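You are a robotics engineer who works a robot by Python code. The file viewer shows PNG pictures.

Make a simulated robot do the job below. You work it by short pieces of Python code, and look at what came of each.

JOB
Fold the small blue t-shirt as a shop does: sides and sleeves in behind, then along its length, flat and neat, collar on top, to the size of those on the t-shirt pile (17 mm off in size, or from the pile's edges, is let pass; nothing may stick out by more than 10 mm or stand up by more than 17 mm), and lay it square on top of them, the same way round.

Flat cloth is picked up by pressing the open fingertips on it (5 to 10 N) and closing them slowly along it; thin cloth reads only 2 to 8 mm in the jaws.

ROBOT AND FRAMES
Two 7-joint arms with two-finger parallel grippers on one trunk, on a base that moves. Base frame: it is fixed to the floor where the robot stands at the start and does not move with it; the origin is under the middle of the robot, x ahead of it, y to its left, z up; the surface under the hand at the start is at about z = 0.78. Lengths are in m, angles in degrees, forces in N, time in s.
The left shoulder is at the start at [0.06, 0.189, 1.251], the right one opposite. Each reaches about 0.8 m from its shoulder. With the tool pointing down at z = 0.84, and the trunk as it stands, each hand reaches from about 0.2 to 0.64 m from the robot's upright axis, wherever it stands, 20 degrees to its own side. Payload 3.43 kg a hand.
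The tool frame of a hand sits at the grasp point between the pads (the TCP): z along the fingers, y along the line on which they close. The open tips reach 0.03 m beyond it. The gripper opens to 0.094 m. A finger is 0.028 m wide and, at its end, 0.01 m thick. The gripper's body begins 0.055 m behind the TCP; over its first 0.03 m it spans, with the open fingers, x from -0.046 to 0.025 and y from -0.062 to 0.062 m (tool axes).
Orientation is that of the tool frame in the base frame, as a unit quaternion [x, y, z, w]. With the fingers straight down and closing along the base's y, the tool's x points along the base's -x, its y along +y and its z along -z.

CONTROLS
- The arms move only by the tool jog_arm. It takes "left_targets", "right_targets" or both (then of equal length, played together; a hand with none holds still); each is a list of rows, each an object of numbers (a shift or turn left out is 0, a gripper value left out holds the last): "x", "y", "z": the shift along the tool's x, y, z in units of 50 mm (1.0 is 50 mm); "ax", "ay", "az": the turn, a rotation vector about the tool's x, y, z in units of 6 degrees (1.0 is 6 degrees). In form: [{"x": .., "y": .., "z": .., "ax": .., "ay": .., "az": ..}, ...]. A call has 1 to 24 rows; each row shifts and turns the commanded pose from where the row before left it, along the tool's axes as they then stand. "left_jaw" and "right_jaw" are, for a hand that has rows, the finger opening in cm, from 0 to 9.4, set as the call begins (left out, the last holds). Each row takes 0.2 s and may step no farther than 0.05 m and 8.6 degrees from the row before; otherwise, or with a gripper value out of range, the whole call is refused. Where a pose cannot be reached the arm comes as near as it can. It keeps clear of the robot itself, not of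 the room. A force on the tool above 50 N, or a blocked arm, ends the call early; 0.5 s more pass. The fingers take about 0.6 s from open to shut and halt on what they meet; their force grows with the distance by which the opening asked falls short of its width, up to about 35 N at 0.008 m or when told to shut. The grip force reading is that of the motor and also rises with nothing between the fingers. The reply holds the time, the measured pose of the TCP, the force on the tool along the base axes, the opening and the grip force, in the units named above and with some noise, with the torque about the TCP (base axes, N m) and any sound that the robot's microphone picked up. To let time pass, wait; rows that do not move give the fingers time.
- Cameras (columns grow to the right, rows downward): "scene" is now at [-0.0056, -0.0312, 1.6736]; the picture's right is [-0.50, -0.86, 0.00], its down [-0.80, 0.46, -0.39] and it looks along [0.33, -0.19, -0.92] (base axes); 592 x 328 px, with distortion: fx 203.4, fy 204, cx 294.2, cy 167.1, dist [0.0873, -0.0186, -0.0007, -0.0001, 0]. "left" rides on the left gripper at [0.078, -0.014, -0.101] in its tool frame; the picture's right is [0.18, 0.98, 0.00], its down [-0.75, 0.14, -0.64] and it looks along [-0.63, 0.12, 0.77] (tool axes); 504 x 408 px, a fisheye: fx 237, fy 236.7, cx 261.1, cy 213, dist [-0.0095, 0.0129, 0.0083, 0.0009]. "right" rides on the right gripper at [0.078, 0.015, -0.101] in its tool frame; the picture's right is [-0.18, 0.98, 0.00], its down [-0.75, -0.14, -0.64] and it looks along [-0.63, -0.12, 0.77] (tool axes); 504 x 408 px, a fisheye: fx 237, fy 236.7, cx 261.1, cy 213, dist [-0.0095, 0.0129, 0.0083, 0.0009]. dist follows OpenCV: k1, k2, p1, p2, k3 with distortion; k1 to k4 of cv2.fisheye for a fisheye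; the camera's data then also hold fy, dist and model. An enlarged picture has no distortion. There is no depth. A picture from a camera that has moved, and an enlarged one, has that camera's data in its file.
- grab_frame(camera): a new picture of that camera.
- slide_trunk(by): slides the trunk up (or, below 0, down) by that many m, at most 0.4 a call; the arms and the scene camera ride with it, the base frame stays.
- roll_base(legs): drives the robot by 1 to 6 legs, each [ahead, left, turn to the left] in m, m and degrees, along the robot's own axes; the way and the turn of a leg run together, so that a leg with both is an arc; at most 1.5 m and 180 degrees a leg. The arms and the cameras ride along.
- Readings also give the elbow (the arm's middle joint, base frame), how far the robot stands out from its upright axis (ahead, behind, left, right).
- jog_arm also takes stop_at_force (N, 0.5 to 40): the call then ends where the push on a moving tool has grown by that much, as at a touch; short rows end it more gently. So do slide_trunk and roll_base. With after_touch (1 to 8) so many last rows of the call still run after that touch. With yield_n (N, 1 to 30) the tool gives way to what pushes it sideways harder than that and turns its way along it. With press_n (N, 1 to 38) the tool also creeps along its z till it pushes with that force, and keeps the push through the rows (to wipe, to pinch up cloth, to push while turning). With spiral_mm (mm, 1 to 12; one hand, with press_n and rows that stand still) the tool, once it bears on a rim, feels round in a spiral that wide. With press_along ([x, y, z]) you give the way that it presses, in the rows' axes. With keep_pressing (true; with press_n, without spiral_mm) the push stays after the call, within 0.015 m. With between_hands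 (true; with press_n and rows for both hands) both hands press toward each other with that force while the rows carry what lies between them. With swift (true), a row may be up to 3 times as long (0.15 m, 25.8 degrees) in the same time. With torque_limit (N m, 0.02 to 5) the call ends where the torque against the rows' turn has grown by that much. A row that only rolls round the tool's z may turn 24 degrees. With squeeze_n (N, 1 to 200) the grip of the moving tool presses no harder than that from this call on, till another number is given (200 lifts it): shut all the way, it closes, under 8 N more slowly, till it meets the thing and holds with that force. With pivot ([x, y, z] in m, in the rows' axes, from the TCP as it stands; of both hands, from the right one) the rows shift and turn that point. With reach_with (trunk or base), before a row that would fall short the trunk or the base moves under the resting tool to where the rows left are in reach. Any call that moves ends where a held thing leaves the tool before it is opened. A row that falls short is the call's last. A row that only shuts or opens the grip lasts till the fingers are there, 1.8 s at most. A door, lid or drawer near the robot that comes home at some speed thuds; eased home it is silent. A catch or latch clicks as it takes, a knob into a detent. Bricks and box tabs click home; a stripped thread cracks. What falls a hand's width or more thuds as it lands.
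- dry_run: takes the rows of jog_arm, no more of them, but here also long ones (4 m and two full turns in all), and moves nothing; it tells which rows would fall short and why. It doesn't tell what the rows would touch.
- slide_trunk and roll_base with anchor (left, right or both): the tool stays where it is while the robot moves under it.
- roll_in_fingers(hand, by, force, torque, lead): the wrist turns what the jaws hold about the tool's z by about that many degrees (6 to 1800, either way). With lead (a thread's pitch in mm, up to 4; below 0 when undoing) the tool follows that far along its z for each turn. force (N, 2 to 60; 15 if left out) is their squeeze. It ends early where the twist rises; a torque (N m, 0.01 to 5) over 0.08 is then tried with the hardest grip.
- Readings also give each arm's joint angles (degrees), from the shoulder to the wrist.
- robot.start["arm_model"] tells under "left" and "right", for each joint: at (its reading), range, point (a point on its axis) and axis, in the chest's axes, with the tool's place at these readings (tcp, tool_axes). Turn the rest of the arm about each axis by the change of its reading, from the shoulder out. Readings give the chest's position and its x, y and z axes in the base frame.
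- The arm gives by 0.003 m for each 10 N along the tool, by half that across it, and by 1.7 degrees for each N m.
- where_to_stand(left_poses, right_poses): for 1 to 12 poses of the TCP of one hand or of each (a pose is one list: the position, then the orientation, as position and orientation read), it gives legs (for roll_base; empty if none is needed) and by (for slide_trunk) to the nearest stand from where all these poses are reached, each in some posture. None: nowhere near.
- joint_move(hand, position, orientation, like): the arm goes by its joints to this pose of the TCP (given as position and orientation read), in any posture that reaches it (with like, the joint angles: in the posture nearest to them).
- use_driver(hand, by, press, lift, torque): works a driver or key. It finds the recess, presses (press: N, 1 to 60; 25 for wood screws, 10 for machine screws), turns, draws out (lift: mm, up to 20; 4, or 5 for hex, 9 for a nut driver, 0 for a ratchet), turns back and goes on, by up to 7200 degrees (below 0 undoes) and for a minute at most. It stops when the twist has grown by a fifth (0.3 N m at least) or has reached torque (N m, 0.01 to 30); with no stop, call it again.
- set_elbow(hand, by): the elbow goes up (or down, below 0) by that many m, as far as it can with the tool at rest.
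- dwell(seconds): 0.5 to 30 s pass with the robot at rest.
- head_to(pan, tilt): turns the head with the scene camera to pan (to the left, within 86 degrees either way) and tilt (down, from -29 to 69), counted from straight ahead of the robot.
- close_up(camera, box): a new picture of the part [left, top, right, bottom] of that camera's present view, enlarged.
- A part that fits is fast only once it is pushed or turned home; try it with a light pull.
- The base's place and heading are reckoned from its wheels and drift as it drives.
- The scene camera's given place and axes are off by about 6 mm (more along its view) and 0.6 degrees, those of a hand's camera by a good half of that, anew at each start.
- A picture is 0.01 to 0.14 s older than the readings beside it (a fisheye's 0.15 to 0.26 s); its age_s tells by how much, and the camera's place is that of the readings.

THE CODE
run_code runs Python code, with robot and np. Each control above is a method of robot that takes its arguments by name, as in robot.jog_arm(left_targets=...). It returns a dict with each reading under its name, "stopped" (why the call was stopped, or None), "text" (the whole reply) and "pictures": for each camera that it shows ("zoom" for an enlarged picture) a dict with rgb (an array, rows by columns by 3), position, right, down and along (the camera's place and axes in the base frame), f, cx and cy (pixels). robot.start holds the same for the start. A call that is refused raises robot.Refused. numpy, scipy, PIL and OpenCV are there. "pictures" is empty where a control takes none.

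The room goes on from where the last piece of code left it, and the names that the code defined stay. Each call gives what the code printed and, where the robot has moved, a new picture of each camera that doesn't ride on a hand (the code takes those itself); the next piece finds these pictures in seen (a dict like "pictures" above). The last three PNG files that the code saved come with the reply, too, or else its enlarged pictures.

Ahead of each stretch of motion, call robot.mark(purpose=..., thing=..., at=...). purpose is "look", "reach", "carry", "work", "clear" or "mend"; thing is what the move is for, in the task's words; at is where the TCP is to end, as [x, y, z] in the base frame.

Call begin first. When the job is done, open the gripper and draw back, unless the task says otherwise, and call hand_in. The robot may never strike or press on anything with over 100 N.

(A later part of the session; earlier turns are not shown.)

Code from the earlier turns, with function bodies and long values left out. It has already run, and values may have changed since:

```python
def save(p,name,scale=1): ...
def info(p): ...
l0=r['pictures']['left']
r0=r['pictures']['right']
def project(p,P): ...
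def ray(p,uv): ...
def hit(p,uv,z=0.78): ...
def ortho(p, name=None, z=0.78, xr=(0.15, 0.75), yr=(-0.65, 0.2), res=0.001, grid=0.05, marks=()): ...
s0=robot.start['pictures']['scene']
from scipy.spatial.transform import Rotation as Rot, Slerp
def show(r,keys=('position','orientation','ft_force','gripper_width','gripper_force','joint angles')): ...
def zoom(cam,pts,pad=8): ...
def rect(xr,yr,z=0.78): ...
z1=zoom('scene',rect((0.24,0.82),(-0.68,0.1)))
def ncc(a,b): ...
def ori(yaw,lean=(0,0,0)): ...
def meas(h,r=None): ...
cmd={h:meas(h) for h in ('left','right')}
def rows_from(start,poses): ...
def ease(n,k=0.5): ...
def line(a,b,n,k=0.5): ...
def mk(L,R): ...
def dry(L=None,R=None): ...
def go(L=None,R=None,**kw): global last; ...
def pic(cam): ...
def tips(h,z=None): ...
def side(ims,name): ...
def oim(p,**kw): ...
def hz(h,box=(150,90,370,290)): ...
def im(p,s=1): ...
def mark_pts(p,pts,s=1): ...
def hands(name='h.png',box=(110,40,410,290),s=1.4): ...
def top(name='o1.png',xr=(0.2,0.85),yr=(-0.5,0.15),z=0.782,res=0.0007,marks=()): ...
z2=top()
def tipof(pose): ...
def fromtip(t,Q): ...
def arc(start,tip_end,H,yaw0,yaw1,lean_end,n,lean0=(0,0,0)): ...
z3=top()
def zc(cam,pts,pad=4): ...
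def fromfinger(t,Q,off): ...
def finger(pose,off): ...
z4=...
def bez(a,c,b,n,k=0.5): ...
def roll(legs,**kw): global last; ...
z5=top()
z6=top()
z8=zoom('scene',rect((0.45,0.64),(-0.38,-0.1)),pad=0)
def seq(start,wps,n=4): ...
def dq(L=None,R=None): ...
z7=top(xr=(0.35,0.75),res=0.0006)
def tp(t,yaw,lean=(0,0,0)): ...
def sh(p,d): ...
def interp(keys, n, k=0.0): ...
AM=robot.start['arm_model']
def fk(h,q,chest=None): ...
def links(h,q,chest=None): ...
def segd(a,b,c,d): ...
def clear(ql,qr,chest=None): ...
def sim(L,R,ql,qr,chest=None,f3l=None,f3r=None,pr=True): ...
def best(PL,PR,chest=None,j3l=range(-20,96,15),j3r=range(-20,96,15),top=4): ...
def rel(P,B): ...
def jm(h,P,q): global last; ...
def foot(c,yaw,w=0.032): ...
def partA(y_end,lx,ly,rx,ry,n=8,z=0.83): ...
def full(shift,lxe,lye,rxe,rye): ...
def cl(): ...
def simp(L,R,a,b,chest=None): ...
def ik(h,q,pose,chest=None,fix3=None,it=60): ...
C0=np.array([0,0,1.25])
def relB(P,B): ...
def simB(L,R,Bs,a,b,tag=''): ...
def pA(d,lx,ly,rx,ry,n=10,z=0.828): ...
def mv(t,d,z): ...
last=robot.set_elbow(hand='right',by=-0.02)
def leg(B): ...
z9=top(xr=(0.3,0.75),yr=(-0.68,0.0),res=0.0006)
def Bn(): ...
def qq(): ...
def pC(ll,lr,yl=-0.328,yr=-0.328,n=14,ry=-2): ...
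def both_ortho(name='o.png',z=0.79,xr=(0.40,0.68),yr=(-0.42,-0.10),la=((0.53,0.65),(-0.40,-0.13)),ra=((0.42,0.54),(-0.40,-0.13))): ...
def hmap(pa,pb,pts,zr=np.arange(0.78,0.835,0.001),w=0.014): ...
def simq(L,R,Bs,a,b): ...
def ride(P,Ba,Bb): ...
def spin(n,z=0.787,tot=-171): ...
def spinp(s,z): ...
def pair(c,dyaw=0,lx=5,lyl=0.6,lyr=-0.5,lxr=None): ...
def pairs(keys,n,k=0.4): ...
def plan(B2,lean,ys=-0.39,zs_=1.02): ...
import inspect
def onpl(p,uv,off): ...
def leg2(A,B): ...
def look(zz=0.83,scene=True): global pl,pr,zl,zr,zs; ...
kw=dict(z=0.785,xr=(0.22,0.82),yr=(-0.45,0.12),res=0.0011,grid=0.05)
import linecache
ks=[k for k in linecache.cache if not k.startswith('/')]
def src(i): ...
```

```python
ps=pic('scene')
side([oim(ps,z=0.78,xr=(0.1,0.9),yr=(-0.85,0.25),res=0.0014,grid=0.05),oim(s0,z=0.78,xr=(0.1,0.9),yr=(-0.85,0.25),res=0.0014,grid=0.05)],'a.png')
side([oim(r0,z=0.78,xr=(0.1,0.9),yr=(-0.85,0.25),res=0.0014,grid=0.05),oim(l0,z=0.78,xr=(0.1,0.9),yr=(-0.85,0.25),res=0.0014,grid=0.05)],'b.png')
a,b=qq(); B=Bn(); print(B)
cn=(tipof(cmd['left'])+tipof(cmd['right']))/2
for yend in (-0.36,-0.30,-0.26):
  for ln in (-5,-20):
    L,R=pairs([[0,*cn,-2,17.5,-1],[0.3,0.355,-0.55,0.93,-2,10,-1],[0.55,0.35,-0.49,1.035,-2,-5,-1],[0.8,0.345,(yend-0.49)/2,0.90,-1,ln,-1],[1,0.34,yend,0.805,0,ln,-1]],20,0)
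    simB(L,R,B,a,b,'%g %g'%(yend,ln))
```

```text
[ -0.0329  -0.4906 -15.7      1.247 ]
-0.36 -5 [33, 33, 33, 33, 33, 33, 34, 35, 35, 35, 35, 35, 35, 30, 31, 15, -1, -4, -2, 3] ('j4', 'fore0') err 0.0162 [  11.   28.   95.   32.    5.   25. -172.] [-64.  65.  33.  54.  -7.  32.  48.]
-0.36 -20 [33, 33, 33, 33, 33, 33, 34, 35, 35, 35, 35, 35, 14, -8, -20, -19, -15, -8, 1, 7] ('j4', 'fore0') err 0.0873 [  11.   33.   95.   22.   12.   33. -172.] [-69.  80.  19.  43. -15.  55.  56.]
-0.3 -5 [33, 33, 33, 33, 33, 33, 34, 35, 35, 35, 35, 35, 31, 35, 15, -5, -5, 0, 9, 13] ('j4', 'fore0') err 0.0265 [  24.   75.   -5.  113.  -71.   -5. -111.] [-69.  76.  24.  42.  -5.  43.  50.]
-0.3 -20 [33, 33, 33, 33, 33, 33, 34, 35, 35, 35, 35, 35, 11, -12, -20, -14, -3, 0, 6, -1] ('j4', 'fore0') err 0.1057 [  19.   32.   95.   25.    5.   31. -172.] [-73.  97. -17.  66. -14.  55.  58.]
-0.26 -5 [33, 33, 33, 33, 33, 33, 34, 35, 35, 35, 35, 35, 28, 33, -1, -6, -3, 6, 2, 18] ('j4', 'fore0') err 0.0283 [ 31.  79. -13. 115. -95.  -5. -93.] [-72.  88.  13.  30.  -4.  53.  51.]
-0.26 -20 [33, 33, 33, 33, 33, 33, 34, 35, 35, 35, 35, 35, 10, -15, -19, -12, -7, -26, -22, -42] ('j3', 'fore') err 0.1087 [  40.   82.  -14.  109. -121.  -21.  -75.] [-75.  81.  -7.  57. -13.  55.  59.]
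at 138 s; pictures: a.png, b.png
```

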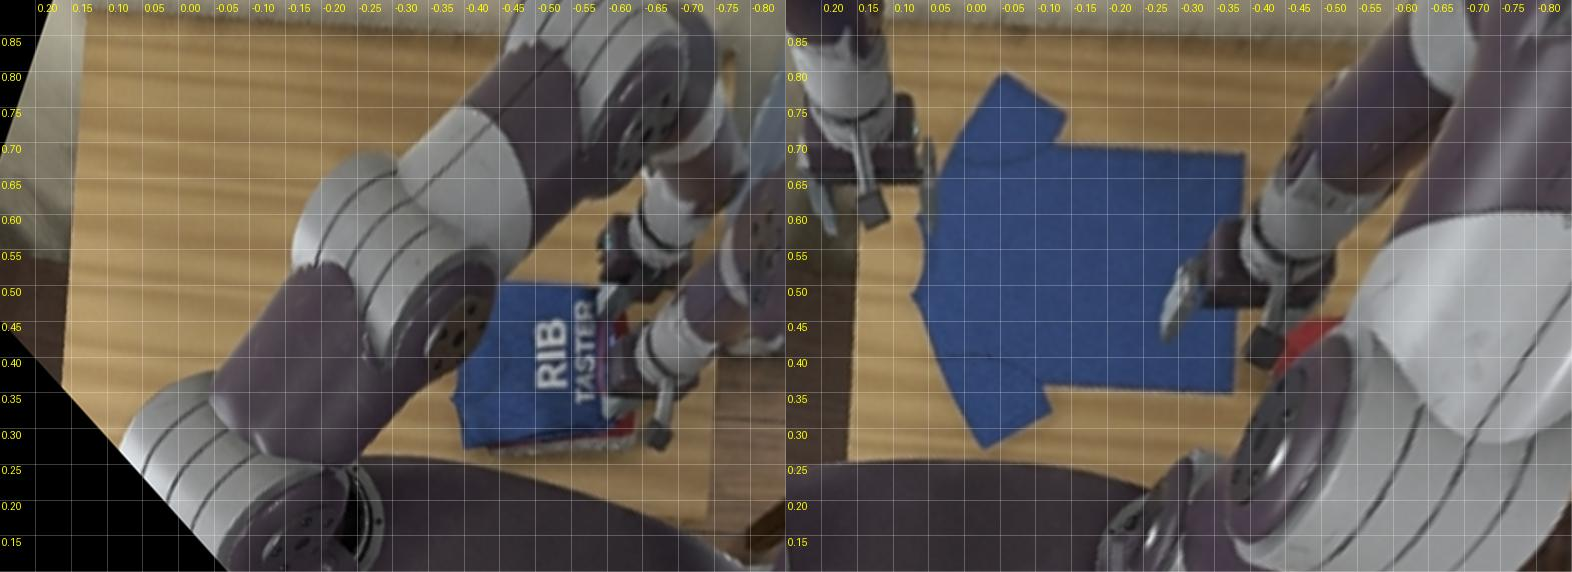

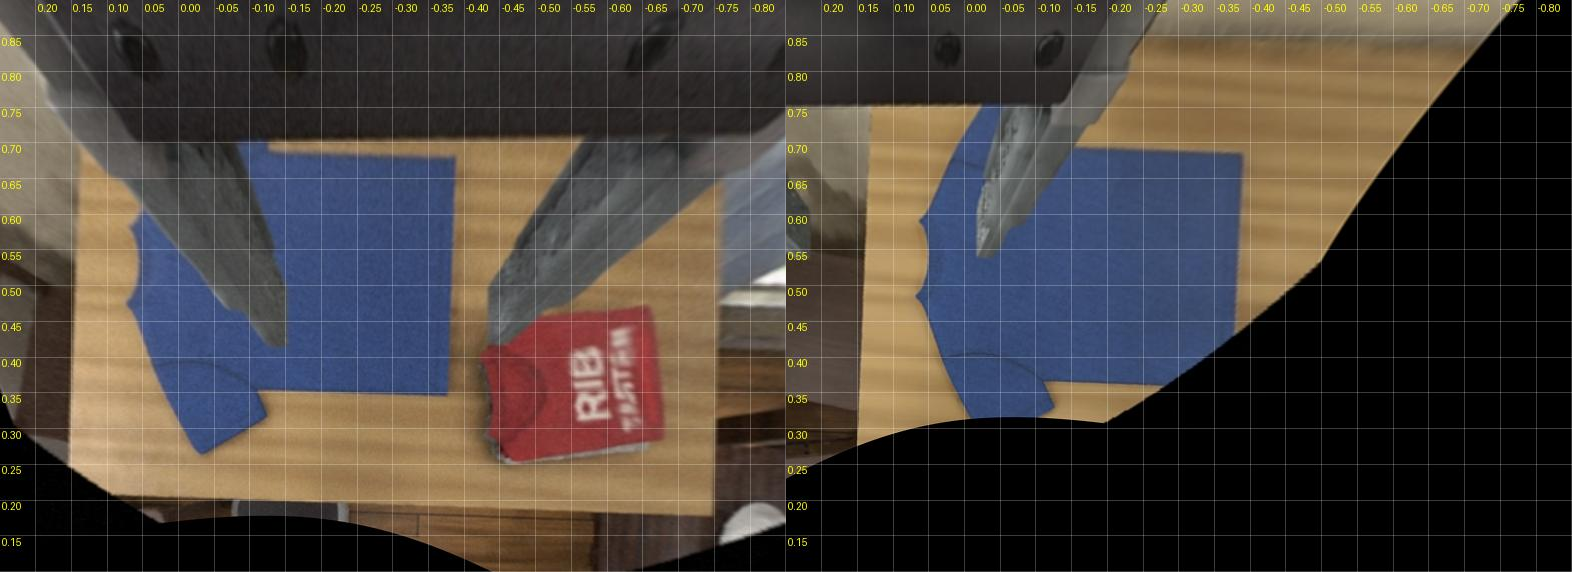

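```python
def simQ(L,R,Bs,a,b):
    if np.ndim(Bs)==1: Bs=[Bs]*len(L)
    w=9; es=0; mj=999
    rg=np.array(AM['left']['range'])
    for x,y,B in zip(L,R,Bs):
        a,e1=ik('left',a,relB(x,B),C0); b,e2=ik('right',b,relB(y,B),C0); w=min(w,clear(a,b,C0)[0]); es=max(es,e1,e2)
        for q in (a,b): mj=min(mj,np.min(np.minimum(q-rg[:,0],rg[:,1]-q)))
    return a,b,int(1000*w),round(float(es),4),int(mj)
a0,b0=qq(); B=Bn()
Lp,Rp=pairs([[0,*cn,-2,17.5,-1],[0.45,0.360,-0.572,0.92,-2,16,-1],[1,0.365,-0.555,1.04,-2,10,-1]],10,0.3)
a1,b1,w,e,mj=simQ(Lp,Rp,B,a0,b0); print(a1.round(),b1.round(),w,e,mj)
for hd in (-16,-24,-32):
  for xh in (0.38,):
    # base that puts the hanging packet at (xh,-0.37)
    c1=ride((np.array([0.365,-0.555,1.04]),Rot.identity()),B,[0,0,hd,B[3]])[0]
    B3=np.array([xh-c1[0],-0.37-c1[1],hd,B[3]]); dy=-2+hd-B[2]
    for ln in (0,-8,-15):
        L,R=pairs([[0,xh,-0.37,1.04,dy,10,-1],[0.3,xh-0.002,-0.335,0.985,dy*0.3,ln,-1],[0.65,xh-0.006,-0.26,0.90,-2,ln,-1],[1,xh-0.012,-0.17,0.805,-2,ln,-1]],16,0)
        a,b,w,e,mj=simQ(L,R,B3,a1,b1); print(hd,B3.round(3),ln,a.round(),b.round(),w,e,mj)
```

```text
[ -21.   45.   -2.   97.  -10.   48. -130.] [-31.   0.  54.  89.  17.  34.  -5.] 33 0.0 7
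-16 [ -0.018  -0.304 -16.      1.247] 0 [  11.   65.   14.  100.   -0.    1. -169.] [-62.  61.  42.  46.  -1.  30.  42.] 13 0.0 2
-16 [ -0.018  -0.304 -16.      1.247] -8 [  11.   31.   95.   26.    5.   28. -172.] [-65.  67.  37.  41.  -9.  41.  50.] -5 0.0339 0
-16 [ -0.018  -0.304 -16.      1.247] -15 [  11.   33.   95.   22.    8.   31. -172.] [-67.  75.  30.  35. -13.  52.  54.] -13 0.067 0
-24 [ -0.004  -0.249 -24.      1.247] 0 [  12.   51.   41.   89.    6.    1. -168.] [-64.  55.  48.  51.  -1.  25.  35.] 17 0.0001 3
-24 [ -0.004  -0.249 -24.      1.247] -8 [  14.   26.   95.   39.   10.   21. -172.] [-67.  60.  44.  46. -11.  35.  47.] 13 0.0254 0
-24 [ -0.004  -0.249 -24.      1.247] -15 [  13.   27.   95.   35.   12.   24. -172.] [-69.  66.  38.  42. -16.  44.  52.] 4 0.0597 0
-32 [  0.016  -0.197 -32.      1.247] 0 [  11.   39.   61.   80.   13.    1. -166.] [-65.  50.  53.  56.  -1.  20.  28.] 28 0.0001 5
-32 [  0.016  -0.197 -32.      1.247] -8 [  14.   21.   95.   49.   16.   15. -172.] [-68.  53.  51.  52. -14.  29.  44.] 28 0.022 0
-32 [  0.016  -0.197 -32.      1.247] -15 [  14.   22.   95.   46.   18.   17. -172.] [-71.  58.  46.  48. -20.  38.  51.] 18 0.0568 0
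at 138 s; pictures: none, as the robot has not moved
```

```python
def pr2(c,ang,sp,lx,lyl=0.6,lyr=-1):
    hh=0.5*sp*np.array([np.cos(np.radians(ang)),np.sin(np.radians(ang)),0]); c=np.asarray(c,float)
    return tp(c+hh,-180+ang,(lx,lyl,0)),tp(c-hh,ang,(lx,lyr,0))
def prs(keys,n,k=0.4):
    # keys: u,x,y,z,angle,spacing,lean
    from scipy.interpolate import PchipInterpolator
    K=np.array(keys,float); f=PchipInterpolator(K[:,0],K[:,1:])
    P=[pr2(v[:3],v[3],v[4],v[5]) for v in f(ease(n,k))]
    return [p[0] for p in P],[p[1] for p in P]
for Bx in ([-0.035,-0.49,-16],[-0.035,-0.52,-16],[-0.035,-0.56,-16],[-0.035,-0.50,-26],[-0.06,-0.52,-26],[-0.05,-0.47,-34]):
    Bx=np.array([*Bx,B[3]])
    L,R=prs([[0,0.362,-0.60,0.86,6,0.14,10],[1,0.376,-0.76,0.93,6,0.14,5]],6,0)
    a,b,w,e,mj=simQ(L,R,Bx,a0,b0); print(Bx[:3],'out',a.round(),b.round(),w,e,mj)
    for ln in (0,-10,-20):
        L,R=prs([[0,0.376,-0.76,0.93,6,0.14,5],[0.45,0.362,-0.62,0.92,6,0.14,ln/2],[0.85,0.345,-0.46,0.845,6,0.14,ln],[1,0.342,-0.42,0.86,6,0.14,ln]],14,0)
        a2,b2,w,e,mj=simQ(L,R,Bx,a,b); print('   ',ln,a2.round(),b2.round(),w,e,mj)
```

```text
[ -0.035  -0.49  -16.   ] out [ -34.   77.   -7.   54.   -3.   55. -122.] [  1.  17.  61.  78.  12.  24. -34.] 39 0.0844 0
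    0 [   1.   55.   16.  104.    1.    6. -160.] [-57.  38.  55.  63.  -1.  23.  36.] 17 0.0438 0
    -10 [   5.   17.   95.   37.   12.   31. -172.] [-61.  43.  55.  53. -13.  37.  50.] 3 0.0217 0
    -20 [   5.   20.   95.   31.   17.   36. -172.] [-65.  50.  51.  45. -18.  50.  56.] -9 0.0675 0
[ -0.035  -0.52  -16.   ] out [ -32.   85.  -17.   65.   -3.   55. -124.] [ -4.  17.  60.  82.  14.  22. -31.] 34 0.0156 0
    0 [   6.   64.   -3.  116.    1.    3. -165.] [-60.  43.  49.  61.  -1.  26.  39.] -6 0.0001 2
    -10 [   8.   16.   95.   38.    9.   31. -172.] [-64.  48.  47.  52. -12.  39.  51.] -1 0.0318 0
    -20 [   8.   19.   95.   32.   14.   36. -172.] [-67.  57.  43.  43. -16.  54.  57.] -12 0.0778 0
[ -0.035  -0.56  -16.   ] out [ -29.   72.   -4.   65.   -4.   51. -126.] [-11.  19.  54.  88.  16.  19. -26.] 29 0.0 3
    0 [  13.   54.   16.  106.   -0.    4. -171.] [-64.  51.  38.  61.  -1.  29.  43.] 3 0.0 1
    -10 [  13.   16.   95.   39.    5.   31. -172.] [-67.  57.  35.  52. -10.  43.  53.] -8 0.045 0
    -20 [  13.   18.   95.   34.   10.   35. -172.] [-70.  73.  12.  56. -15.  55.  58.] -18 0.0913 0
[ -0.035  -0.5   -26.   ] out [ -24.   75.   -5.   60.   -3.   54. -122.] [-12.  24.  54.  75.  11.  27. -30.] 45 0.0 0
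    0 [  16.   50.   22.  108.    3.    1. -167.] [-65.  45.  47.  59.  -1.  27.  34.] 17 0.0001 4
    -10 [  17.   11.   95.   48.   10.   26. -172.] [-69.  50.  45.  51. -12.  40.  47.] 17 0.0344 0
    -20 [  17.   13.   95.   44.   14.   30. -172.] [-72.  59.  40.  43. -18.  54.  53.] 9 0.0821 0
[ -0.06  -0.52 -26.  ] out [ -21.   75.   -6.   60.   -4.   55. -125.] [-15.  29.  50.  73.  11.  29. -26.] 44 0.0001 0
    0 [  20.   54.   16.  106.   -0.    4. -168.] [-65.  52.  41.  54.  -1.  32.  34.] 15 0.0 4
    -10 [  21.   15.   95.   40.    7.   31. -172.] [-68.  59.  37.  46. -11.  45.  45.] 10 0.039 0
    -20 [  21.   18.   95.   34.   12.   35. -172.] [-72.  75.  11.  54. -18.  55.  52.] -2 0.0853 0
[ -0.05  -0.47 -34.  ] out [ -17.   79.  -12.   62.   -3.   55. -121.] [-16.  33.  48.  65.   9.  35. -31.] 49 0.0013 0
    0 [  22.   50.   23.  108.    6.    1. -168.] [-66.  47.  46.  56.  -1.  30.  26.] 23 0.0001 4
    -10 [  24.   11.   95.   49.   11.   25. -172.] [-70.  52.  44.  49. -13.  41.  40.] 24 0.0317 0
    -20 [  24.   12.   95.   45.   15.   29. -172.] [-74.  60.  39.  41. -20.  54.  47.] 6 0.0795 0
at 138 s; pictures: none, as the robot has not moved
```

```python
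Lp,Rp=pairs([[0,*cn,-2,17.5,-1],[0.45,0.360,-0.568,0.92,-2,15,-1],[1,0.365,-0.545,1.045,-2,6,-1]],12,0.4)
a1,b1,w,e,mj=simQ(Lp,Rp,Bn(),*qq()); print(a1.round(),b1.round(),w,e,mj); t=dq(Lp,Rp); print(t)
if 'every row' in t and w>8:
    robot.mark(purpose='mend',thing='blue t-shirt, back to the table to refold its sides',at=[0.30,-0.16,0.833])
    go(Lp,Rp)
    pl=pic('left'); pr=pic('right'); side([im(pl,1.5),im(pr,1.5)],'b.png')
    R_=rect((0.23,0.47),(-0.66,-0.39),0.814); zr=zc('right',R_); zl=zc('left',R_)
    kw=dict(z=0.814,xr=(0.2,0.52),yr=(-0.68,-0.36),res=0.0005)
    side([oim(zl,**kw),oim(zr,**kw)],'a.png')
```

```text
[ -19.   41.   -1.  101.   -7.   43. -135.] [-35.   3.  50.  90.  10.  34.   6.] 33 0.0001 9
every row is in reach
clock: 140.8
stopped: None clock 140.8 base [-0.0366, -0.4912, -15.7] chest [-0.0335, -0.4896, 1.2471]
left position=[0.4282, -0.5455, 1.0748] orientation=[0.997, 0.048, 0.0, -0.053] ft_force=[-0.5, -0.6, -0.3] gripper_width=0.0041 gripper_force=18.8 joint angles=[-18.7, 39.9, 0.4, 100.5, -7.2, 42.9, -134.5]
right position=[0.3014, -0.5515, 1.0749] orientation=[-0.047, 0.997, 0.053, 0.011] ft_force=[-0.3, 0.0, -0.8] gripper_width=0.0049 gripper_force=19.1 joint angles=[-35.2, 2.2, 50.7, 90.0, 9.6, 34.4, 6.2]
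at 142 s; pictures: scene, b.png, a.png
```

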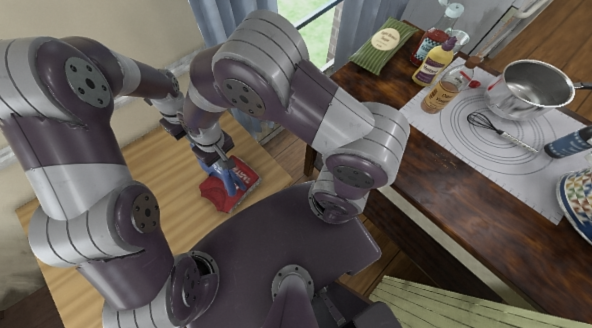

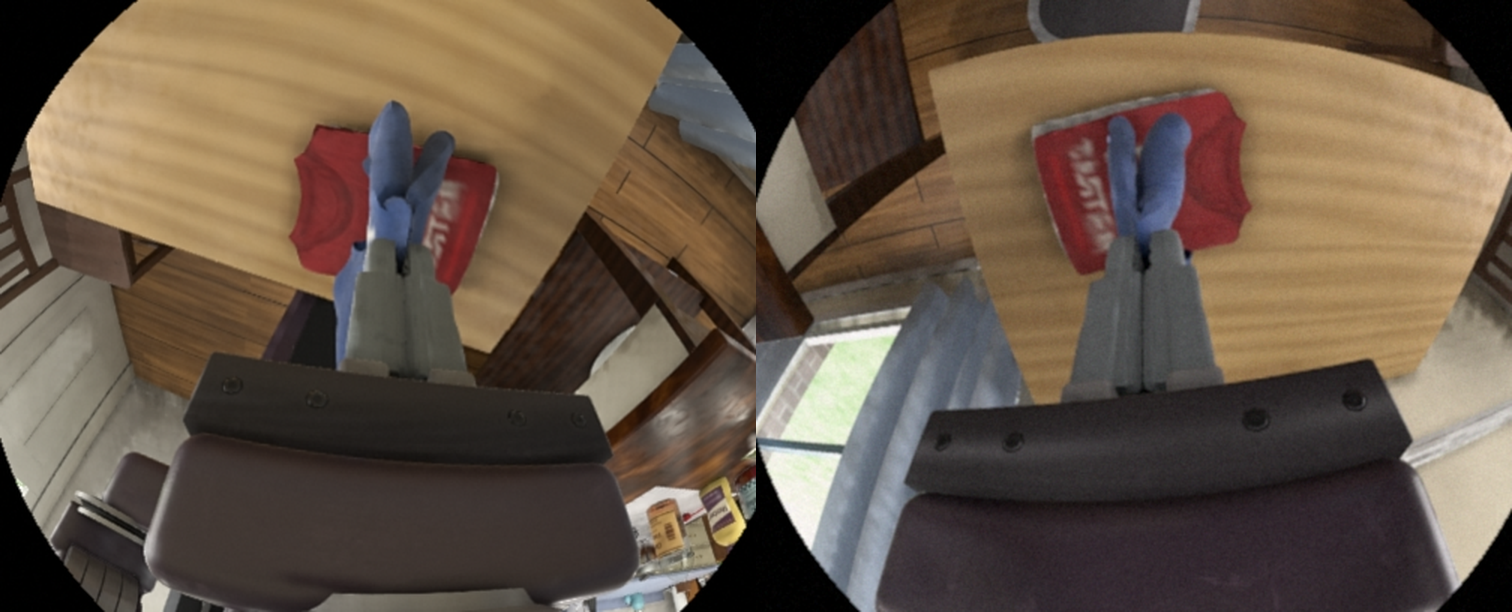

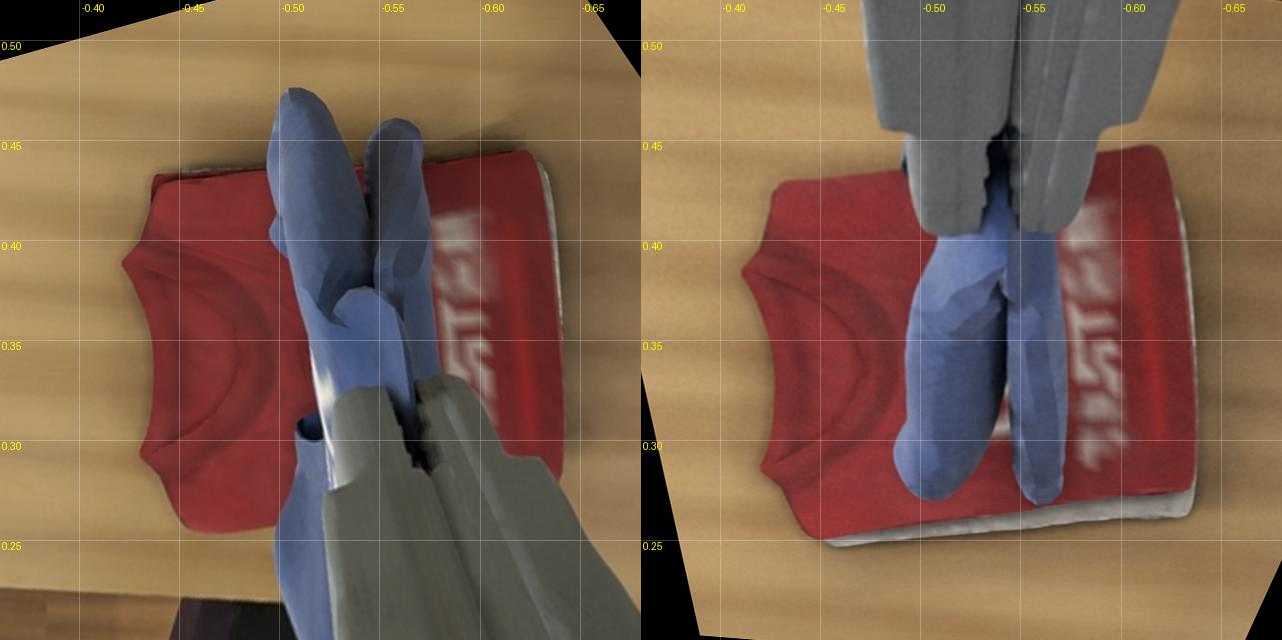

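```python
B=Bn(); cn=(tipof(cmd['left'])+tipof(cmd['right']))/2; hd=-24
c1=ride((cn,Rot.identity()),B,[0,0,hd,B[3]])[0]
B3=np.array([0.372-c1[0],-0.36-c1[1],hd,B[3]]); print(B3)
A=np.array(last['robot x, y, heading']); off=A[:2]-B[:2]
roll([leg([B3[0]+off[0],B3[1]+off[1],hd])])
tL=tipof(cmd['left']); tR=tipof(cmd['right']); cn=(tL+tR)/2; dy=np.degrees(np.arctan2(*(tL-tR)[[1,0]]))-4.78; print(cn,dy)
L1,R1=pairs([[0,*cn,dy,6,-1],[0.4,0.371,-0.342,0.995,-3,1,-1],[0.7,0.369,-0.30,0.968,-2,-1,-1],[1,0.367,-0.265,0.935,-2,-2,-1]],11,0.3)
L2,R2=pairs([[0,0.367,-0.265,0.935,-2,-2,-1],[0.5,0.363,-0.205,0.865,-2,-1,-1],[1,0.36,-0.16,0.803,-2,0,-1]],10,0.4)
a,b,w,e,mj=simQ(L1,R1,Bn(),*qq()); print(a.round(),b.round(),w,e,mj)
a,b,w2,e2,mj=simQ(L2,R2,Bn(),a,b); print(a.round(),b.round(),w2,e2,mj); t=dq(L1+L2,R1+R2); print(t)
```

```text
[ -0.01432869  -0.24765433 -24.           1.2471    ]
clock: 145.6
stopped: None clock 145.6 base [-0.0155, -0.2466, -24.2] chest [-0.0129, -0.2474, 1.2473]
left position=[0.436, -0.3705, 1.0751] orientation=[0.998, -0.025, 0.001, -0.052] ft_force=[-0.4, 0.0, -0.3] gripper_width=0.0041 gripper_force=18.7 joint angles=[-18.5, 40.1, 0.3, 100.2, -6.8, 43.4, -135.0]
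right position=[0.3091, -0.3576, 1.0749] orientation=[0.026, 0.998, 0.049, 0.015] ft_force=[0.0, -0.1, -0.6] gripper_width=0.0049 gripper_force=18.8 joint angles=[-35.4, 2.2, 50.6, 90.1, 9.2, 34.4, 6.7]
[ 0.37310664 -0.36103646  1.04516004] -10.532054156268995
[  -2.   43.   12.  112.    9.   12. -157.] [-53.  24.  53.  75.  -5.  28.  27.] 32 0.0 13
[  13.   50.   42.   88.    8.    1. -172.] [-65.  57.  46.  50.  -1.  26.  36.] 18 0.0001 0
every row is in reach
at 146 s; pictures: scene
```

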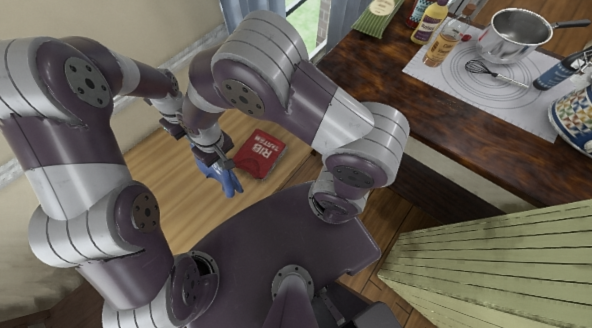

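```python
go(L1,R1)
pl=pic('left'); pr=pic('right'); side([im(pl,1.5),im(pr,1.5)],'b.png')
zs=zc('scene',rect((0.22,0.50),(-0.45,-0.15),0.80),pad=6); im(zs,2).save('c.png')
side([im(hz('left',(190,50,390,220)),1.4),im(hz('right',(150,50,350,220)),1.4)],'a.png')
```

```text
clock: 150.9
stopped: None clock 150.9 base [-0.0155, -0.2466, -24.2] chest [-0.0129, -0.2477, 1.2473]
left position=[0.4299, -0.2616, 0.9648] orientation=[0.999, 0.047, -0.005, 0.016] ft_force=[0.1, -0.2, 0.0] gripper_width=0.0038 gripper_force=18.1 joint angles=[-2.0, 41.9, 13.5, 112.1, 8.6, 12.2, -156.7]
right position=[0.3033, -0.2668, 0.9653] orientation=[-0.046, 0.999, -0.019, 0.009] ft_force=[-0.2, -0.1, 0.0] gripper_width=0.0049 gripper_force=18.2 joint angles=[-53.2, 24.2, 52.6, 75.8, -5.2, 27.5, 28.2]
at 151 s; pictures: scene, b.png, c.png, a.png
```

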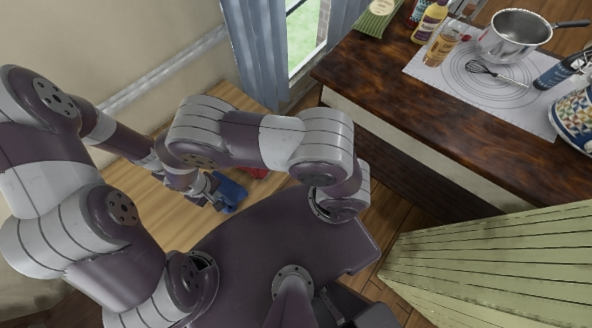

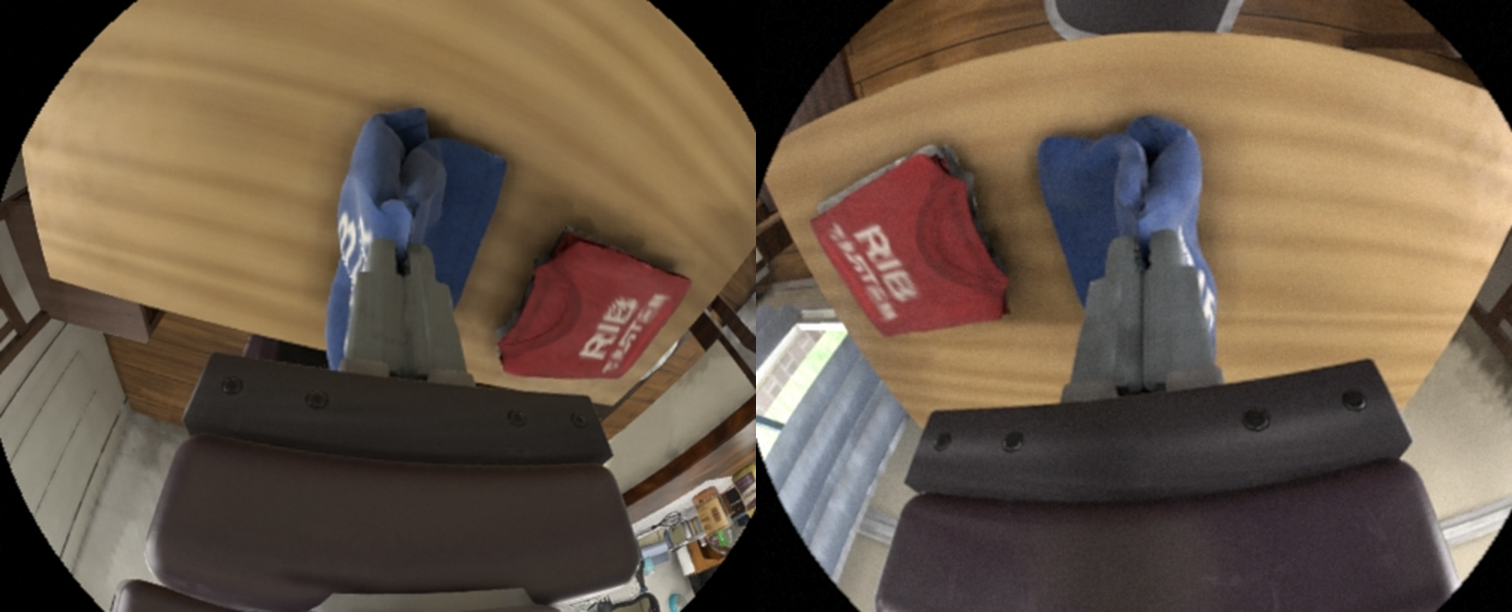

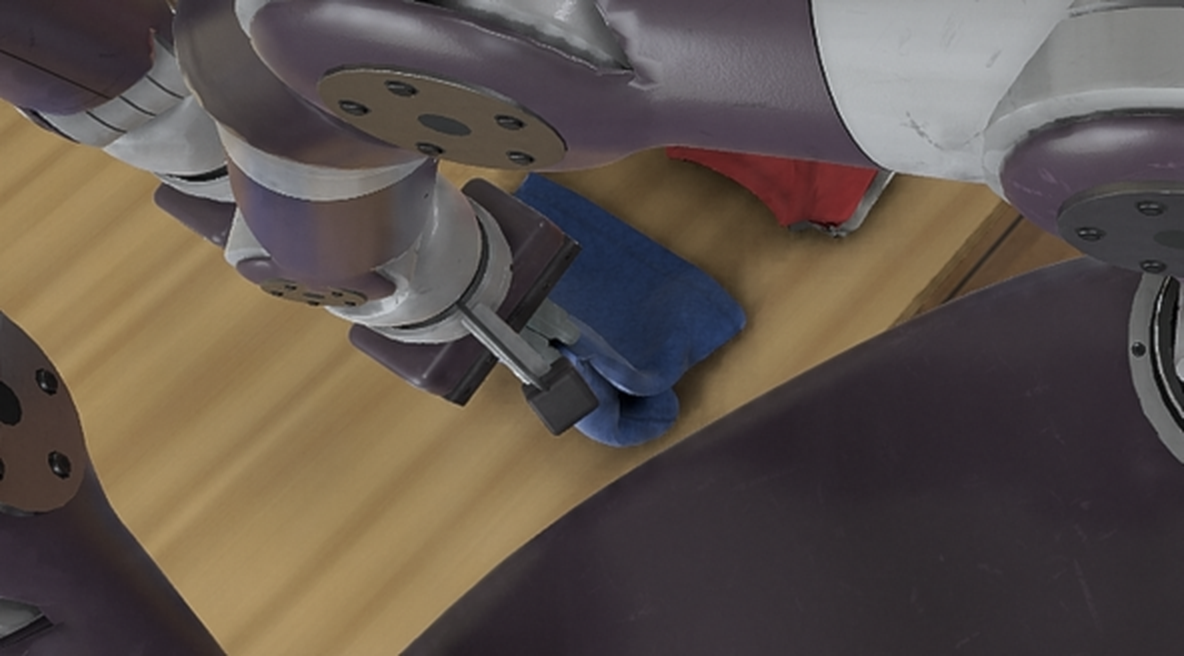

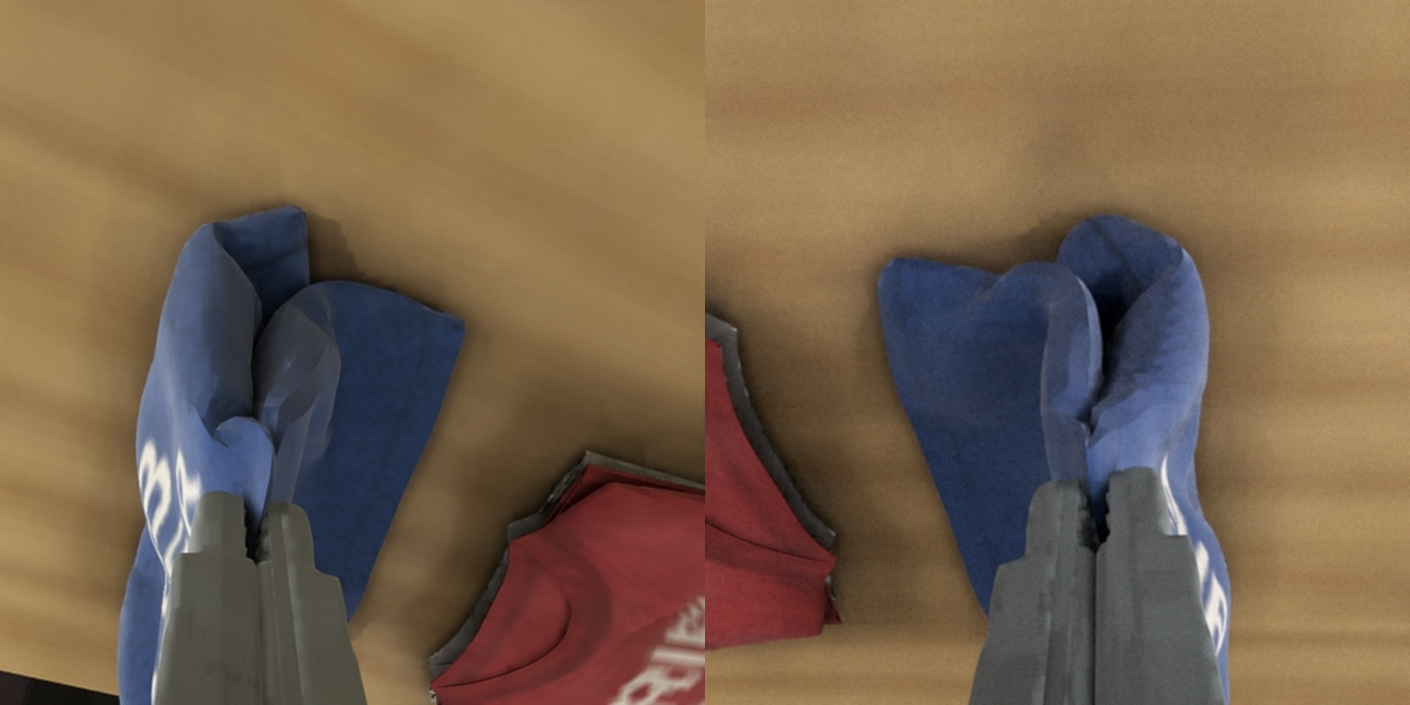

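```python
L2,R2=pairs([[0,0.367,-0.265,0.935,-2,-2,-1],[0.5,0.363,-0.21,0.87,-1.5,1,-1],[1,0.36,-0.165,0.803,-1,3,-1]],10,0.4)
a,b,w2,e2,mj=simQ(L2,R2,Bn(),*qq()); print(a.round(),b.round(),w2,e2,mj); t=dq(L2,R2); print(t)
if 'every row' in t:
    go(L2,R2); print(cl())
    def look2(xr=(0.22,0.52),yr=(-0.42,-0.11),zz=0.80,res=0.0005,ml=(),mr=()):
        global pl,pr,zl,zr,zs
        pl=pic('left'); pr=pic('right')
        side([im(pl,1.5),im(pr,1.5)],'b.png')
        R_=rect(xr,yr,zz)
        zr=zc('right',R_); zl=zc('left',R_); zs=zc('scene',R_,pad=6)
        kw=dict(z=zz,xr=xr,yr=yr,res=res,grid=0.02)
        side([oim(zl,marks=ml,**kw),oim(zr,marks=mr,**kw)],'a.png')
        side([im(zs,1.6),oim(zs,**kw)],'c.png')
    look2()
```

```text
[  11.   47.   49.   81.  -36.    5. -124.] [-63.  55.  48.  53.   5.  22.  27.] 18 0.0001 14
every row is in reach
clock: 153.6
stopped: None clock 153.6 base [-0.0155, -0.2467, -24.2] chest [-0.013, -0.2472, 1.2473]
left position=[0.422, -0.1632, 0.8337] orientation=[0.998, 0.054, -0.003, -0.028] ft_force=[-0.4, -0.5, 0.4] gripper_width=0.0038 gripper_force=20.7 joint angles=[10.5, 44.5, 52.2, 80.3, -35.8, 5.1, -124.3]
right position=[0.2966, -0.1702, 0.8341] orientation=[-0.055, 0.998, 0.026, 0.01] ft_force=[-0.1, -0.7, 0.7] gripper_width=0.0049 gripper_force=18.5 joint angles=[-62.9, 55.0, 47.1, 53.5, 4.5, 21.8, 28.1]
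(np.float64(0.034), 'body', 'body')
at 154 s; pictures: scene, b.png, a.png, c.png
```

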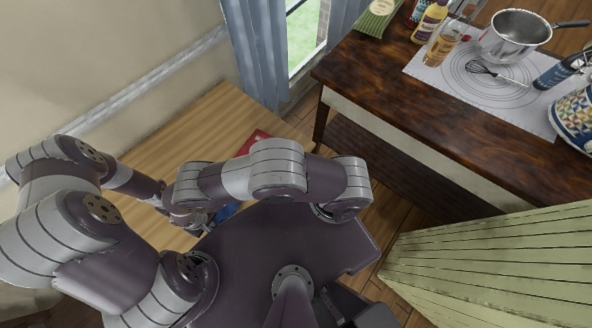

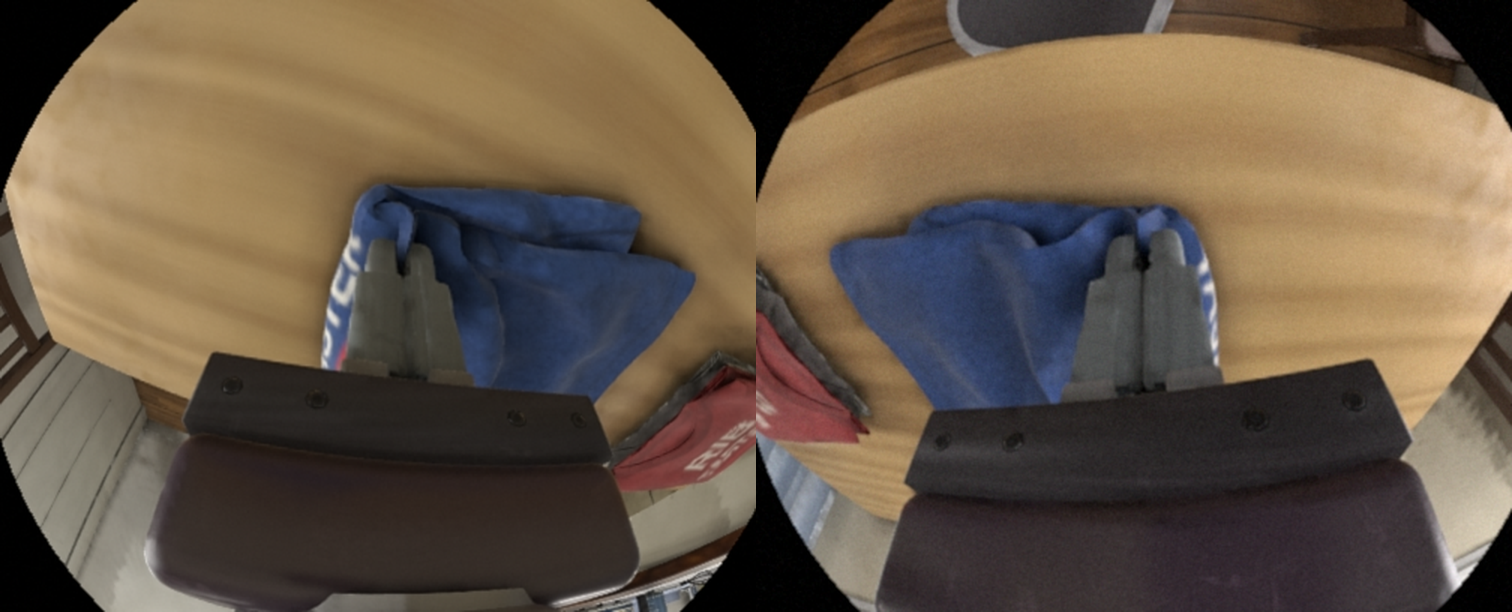

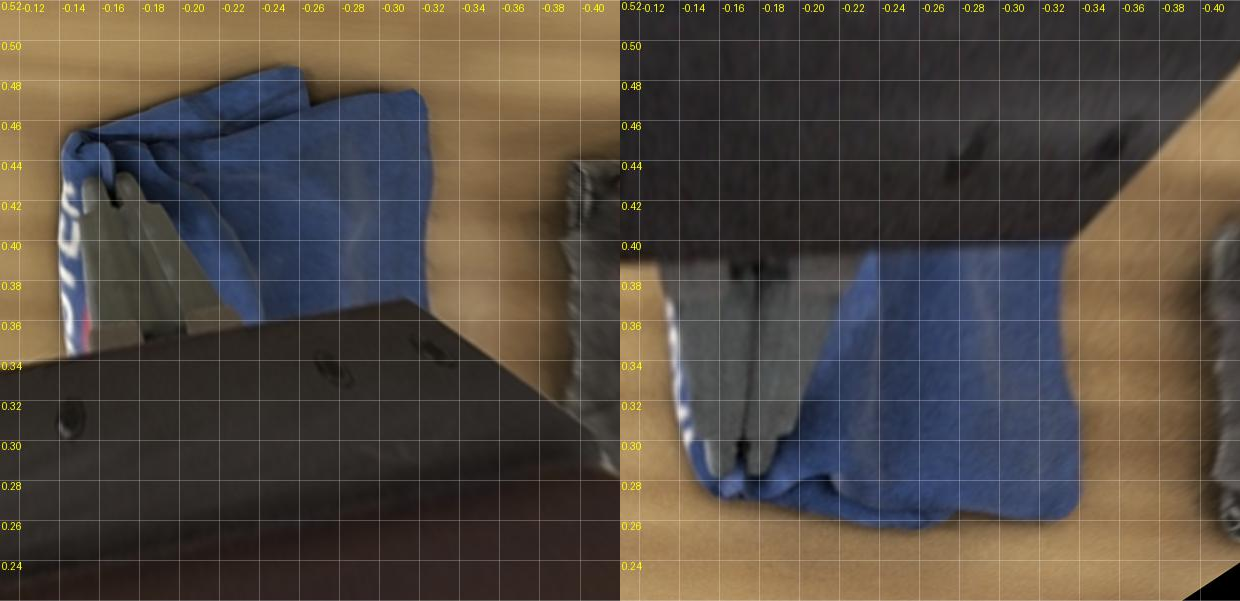

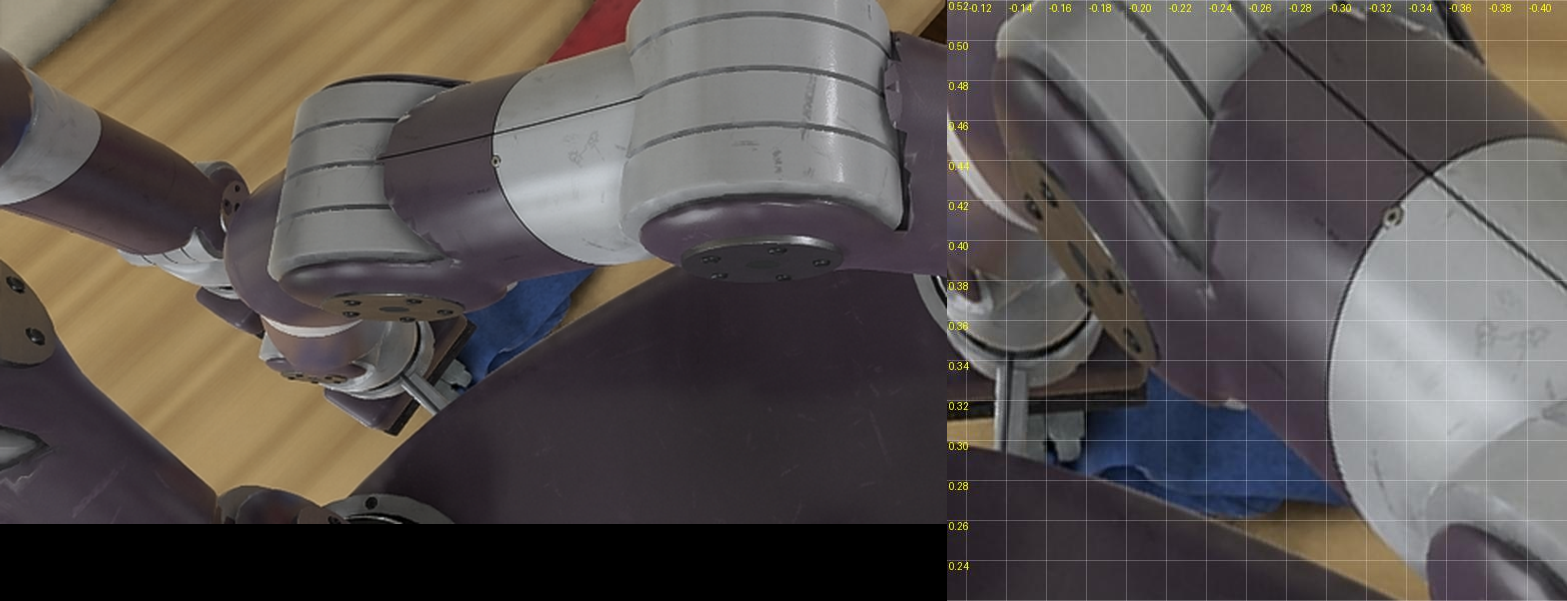

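```python
tL=tipof(cmd['left']); tR=tipof(cmd['right']); cn=(tL+tR)/2; sp=np.linalg.norm(tL-tR); print(cn,sp)
yl0=-173.5; yr0=6.5
L=interp([[0,*tL,yl0,3,0.6],[0.15,tL[0],tL[1]-0.001,0.812,yl0,3,0.6],[0.35,tL[0]+0.003,tL[1]-0.015,0.846,yl0-0.5,3,0.6],[0.75,0.443,-0.29,0.85,-177,5,0.6],[1,0.448,-0.322,0.828,-178,5,0.6]],13,0.3)
R=interp([[0,*tR,yr0,3,-1],[0.15,tR[0],tR[1]-0.001,0.812,yr0,3,-1],[0.35,tR[0]-0.001,tR[1]-0.015,0.846,yr0-0.5,3,-1],[0.75,0.290,-0.30,0.85,3,5,-1],[1,0.287,-0.335,0.828,2,5,-1]],13,0.3)
a,b,w2,e2,mj=simQ(L,R,Bn(),*qq()); print(a.round(),b.round(),w2,e2,mj); t=dq(L,R); print(t)
if 'every row' in t and w2>8:
    robot.mark(purpose='mend',thing='hem corners of the blue t-shirt, to reopen it',at=[0.287,-0.337,0.812])
    go(L,R,left_jaw=3.6,right_jaw=3.6,squeeze_n=200); print(cl())
    look2(yr=(-0.43,-0.10),zz=0.79,ml=foot((0.448,-0.322),-178,0.036),mr=foot((0.287,-0.335),2,0.036))
```

```text
[ 0.36  -0.165  0.803] 0.12631460800804634
[ -12.   61.   23.   80.  -10.   21. -132.] [-39.  33.  68.  66.  23.  12.  -9.] 22 0.0001 26
every row is in reach
clock: 156.5
stopped: None clock 156.5 base [-0.0155, -0.2467, -24.2] chest [-0.0124, -0.2487, 1.2475]
left position=[0.447, -0.3258, 0.8573] orientation=[0.999, 0.016, -0.005, -0.045] ft_force=[0.1, -0.5, 0.2] gripper_width=0.0357 gripper_force=0.0 joint angles=[-12.1, 59.7, 23.4, 80.2, -10.9, 20.4, -131.4]
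right position=[0.2862, -0.3386, 0.858] orientation=[-0.016, 0.999, 0.044, 0.011] ft_force=[-0.3, -0.1, 0.2] gripper_width=0.036 gripper_force=0.1 joint angles=[-39.9, 32.4, 68.1, 66.4, 23.4, 11.5, -9.1]
(np.float64(0.05), 'j4', 'fore0')
at 157 s; pictures: scene, b.png, a.png, c.png
```

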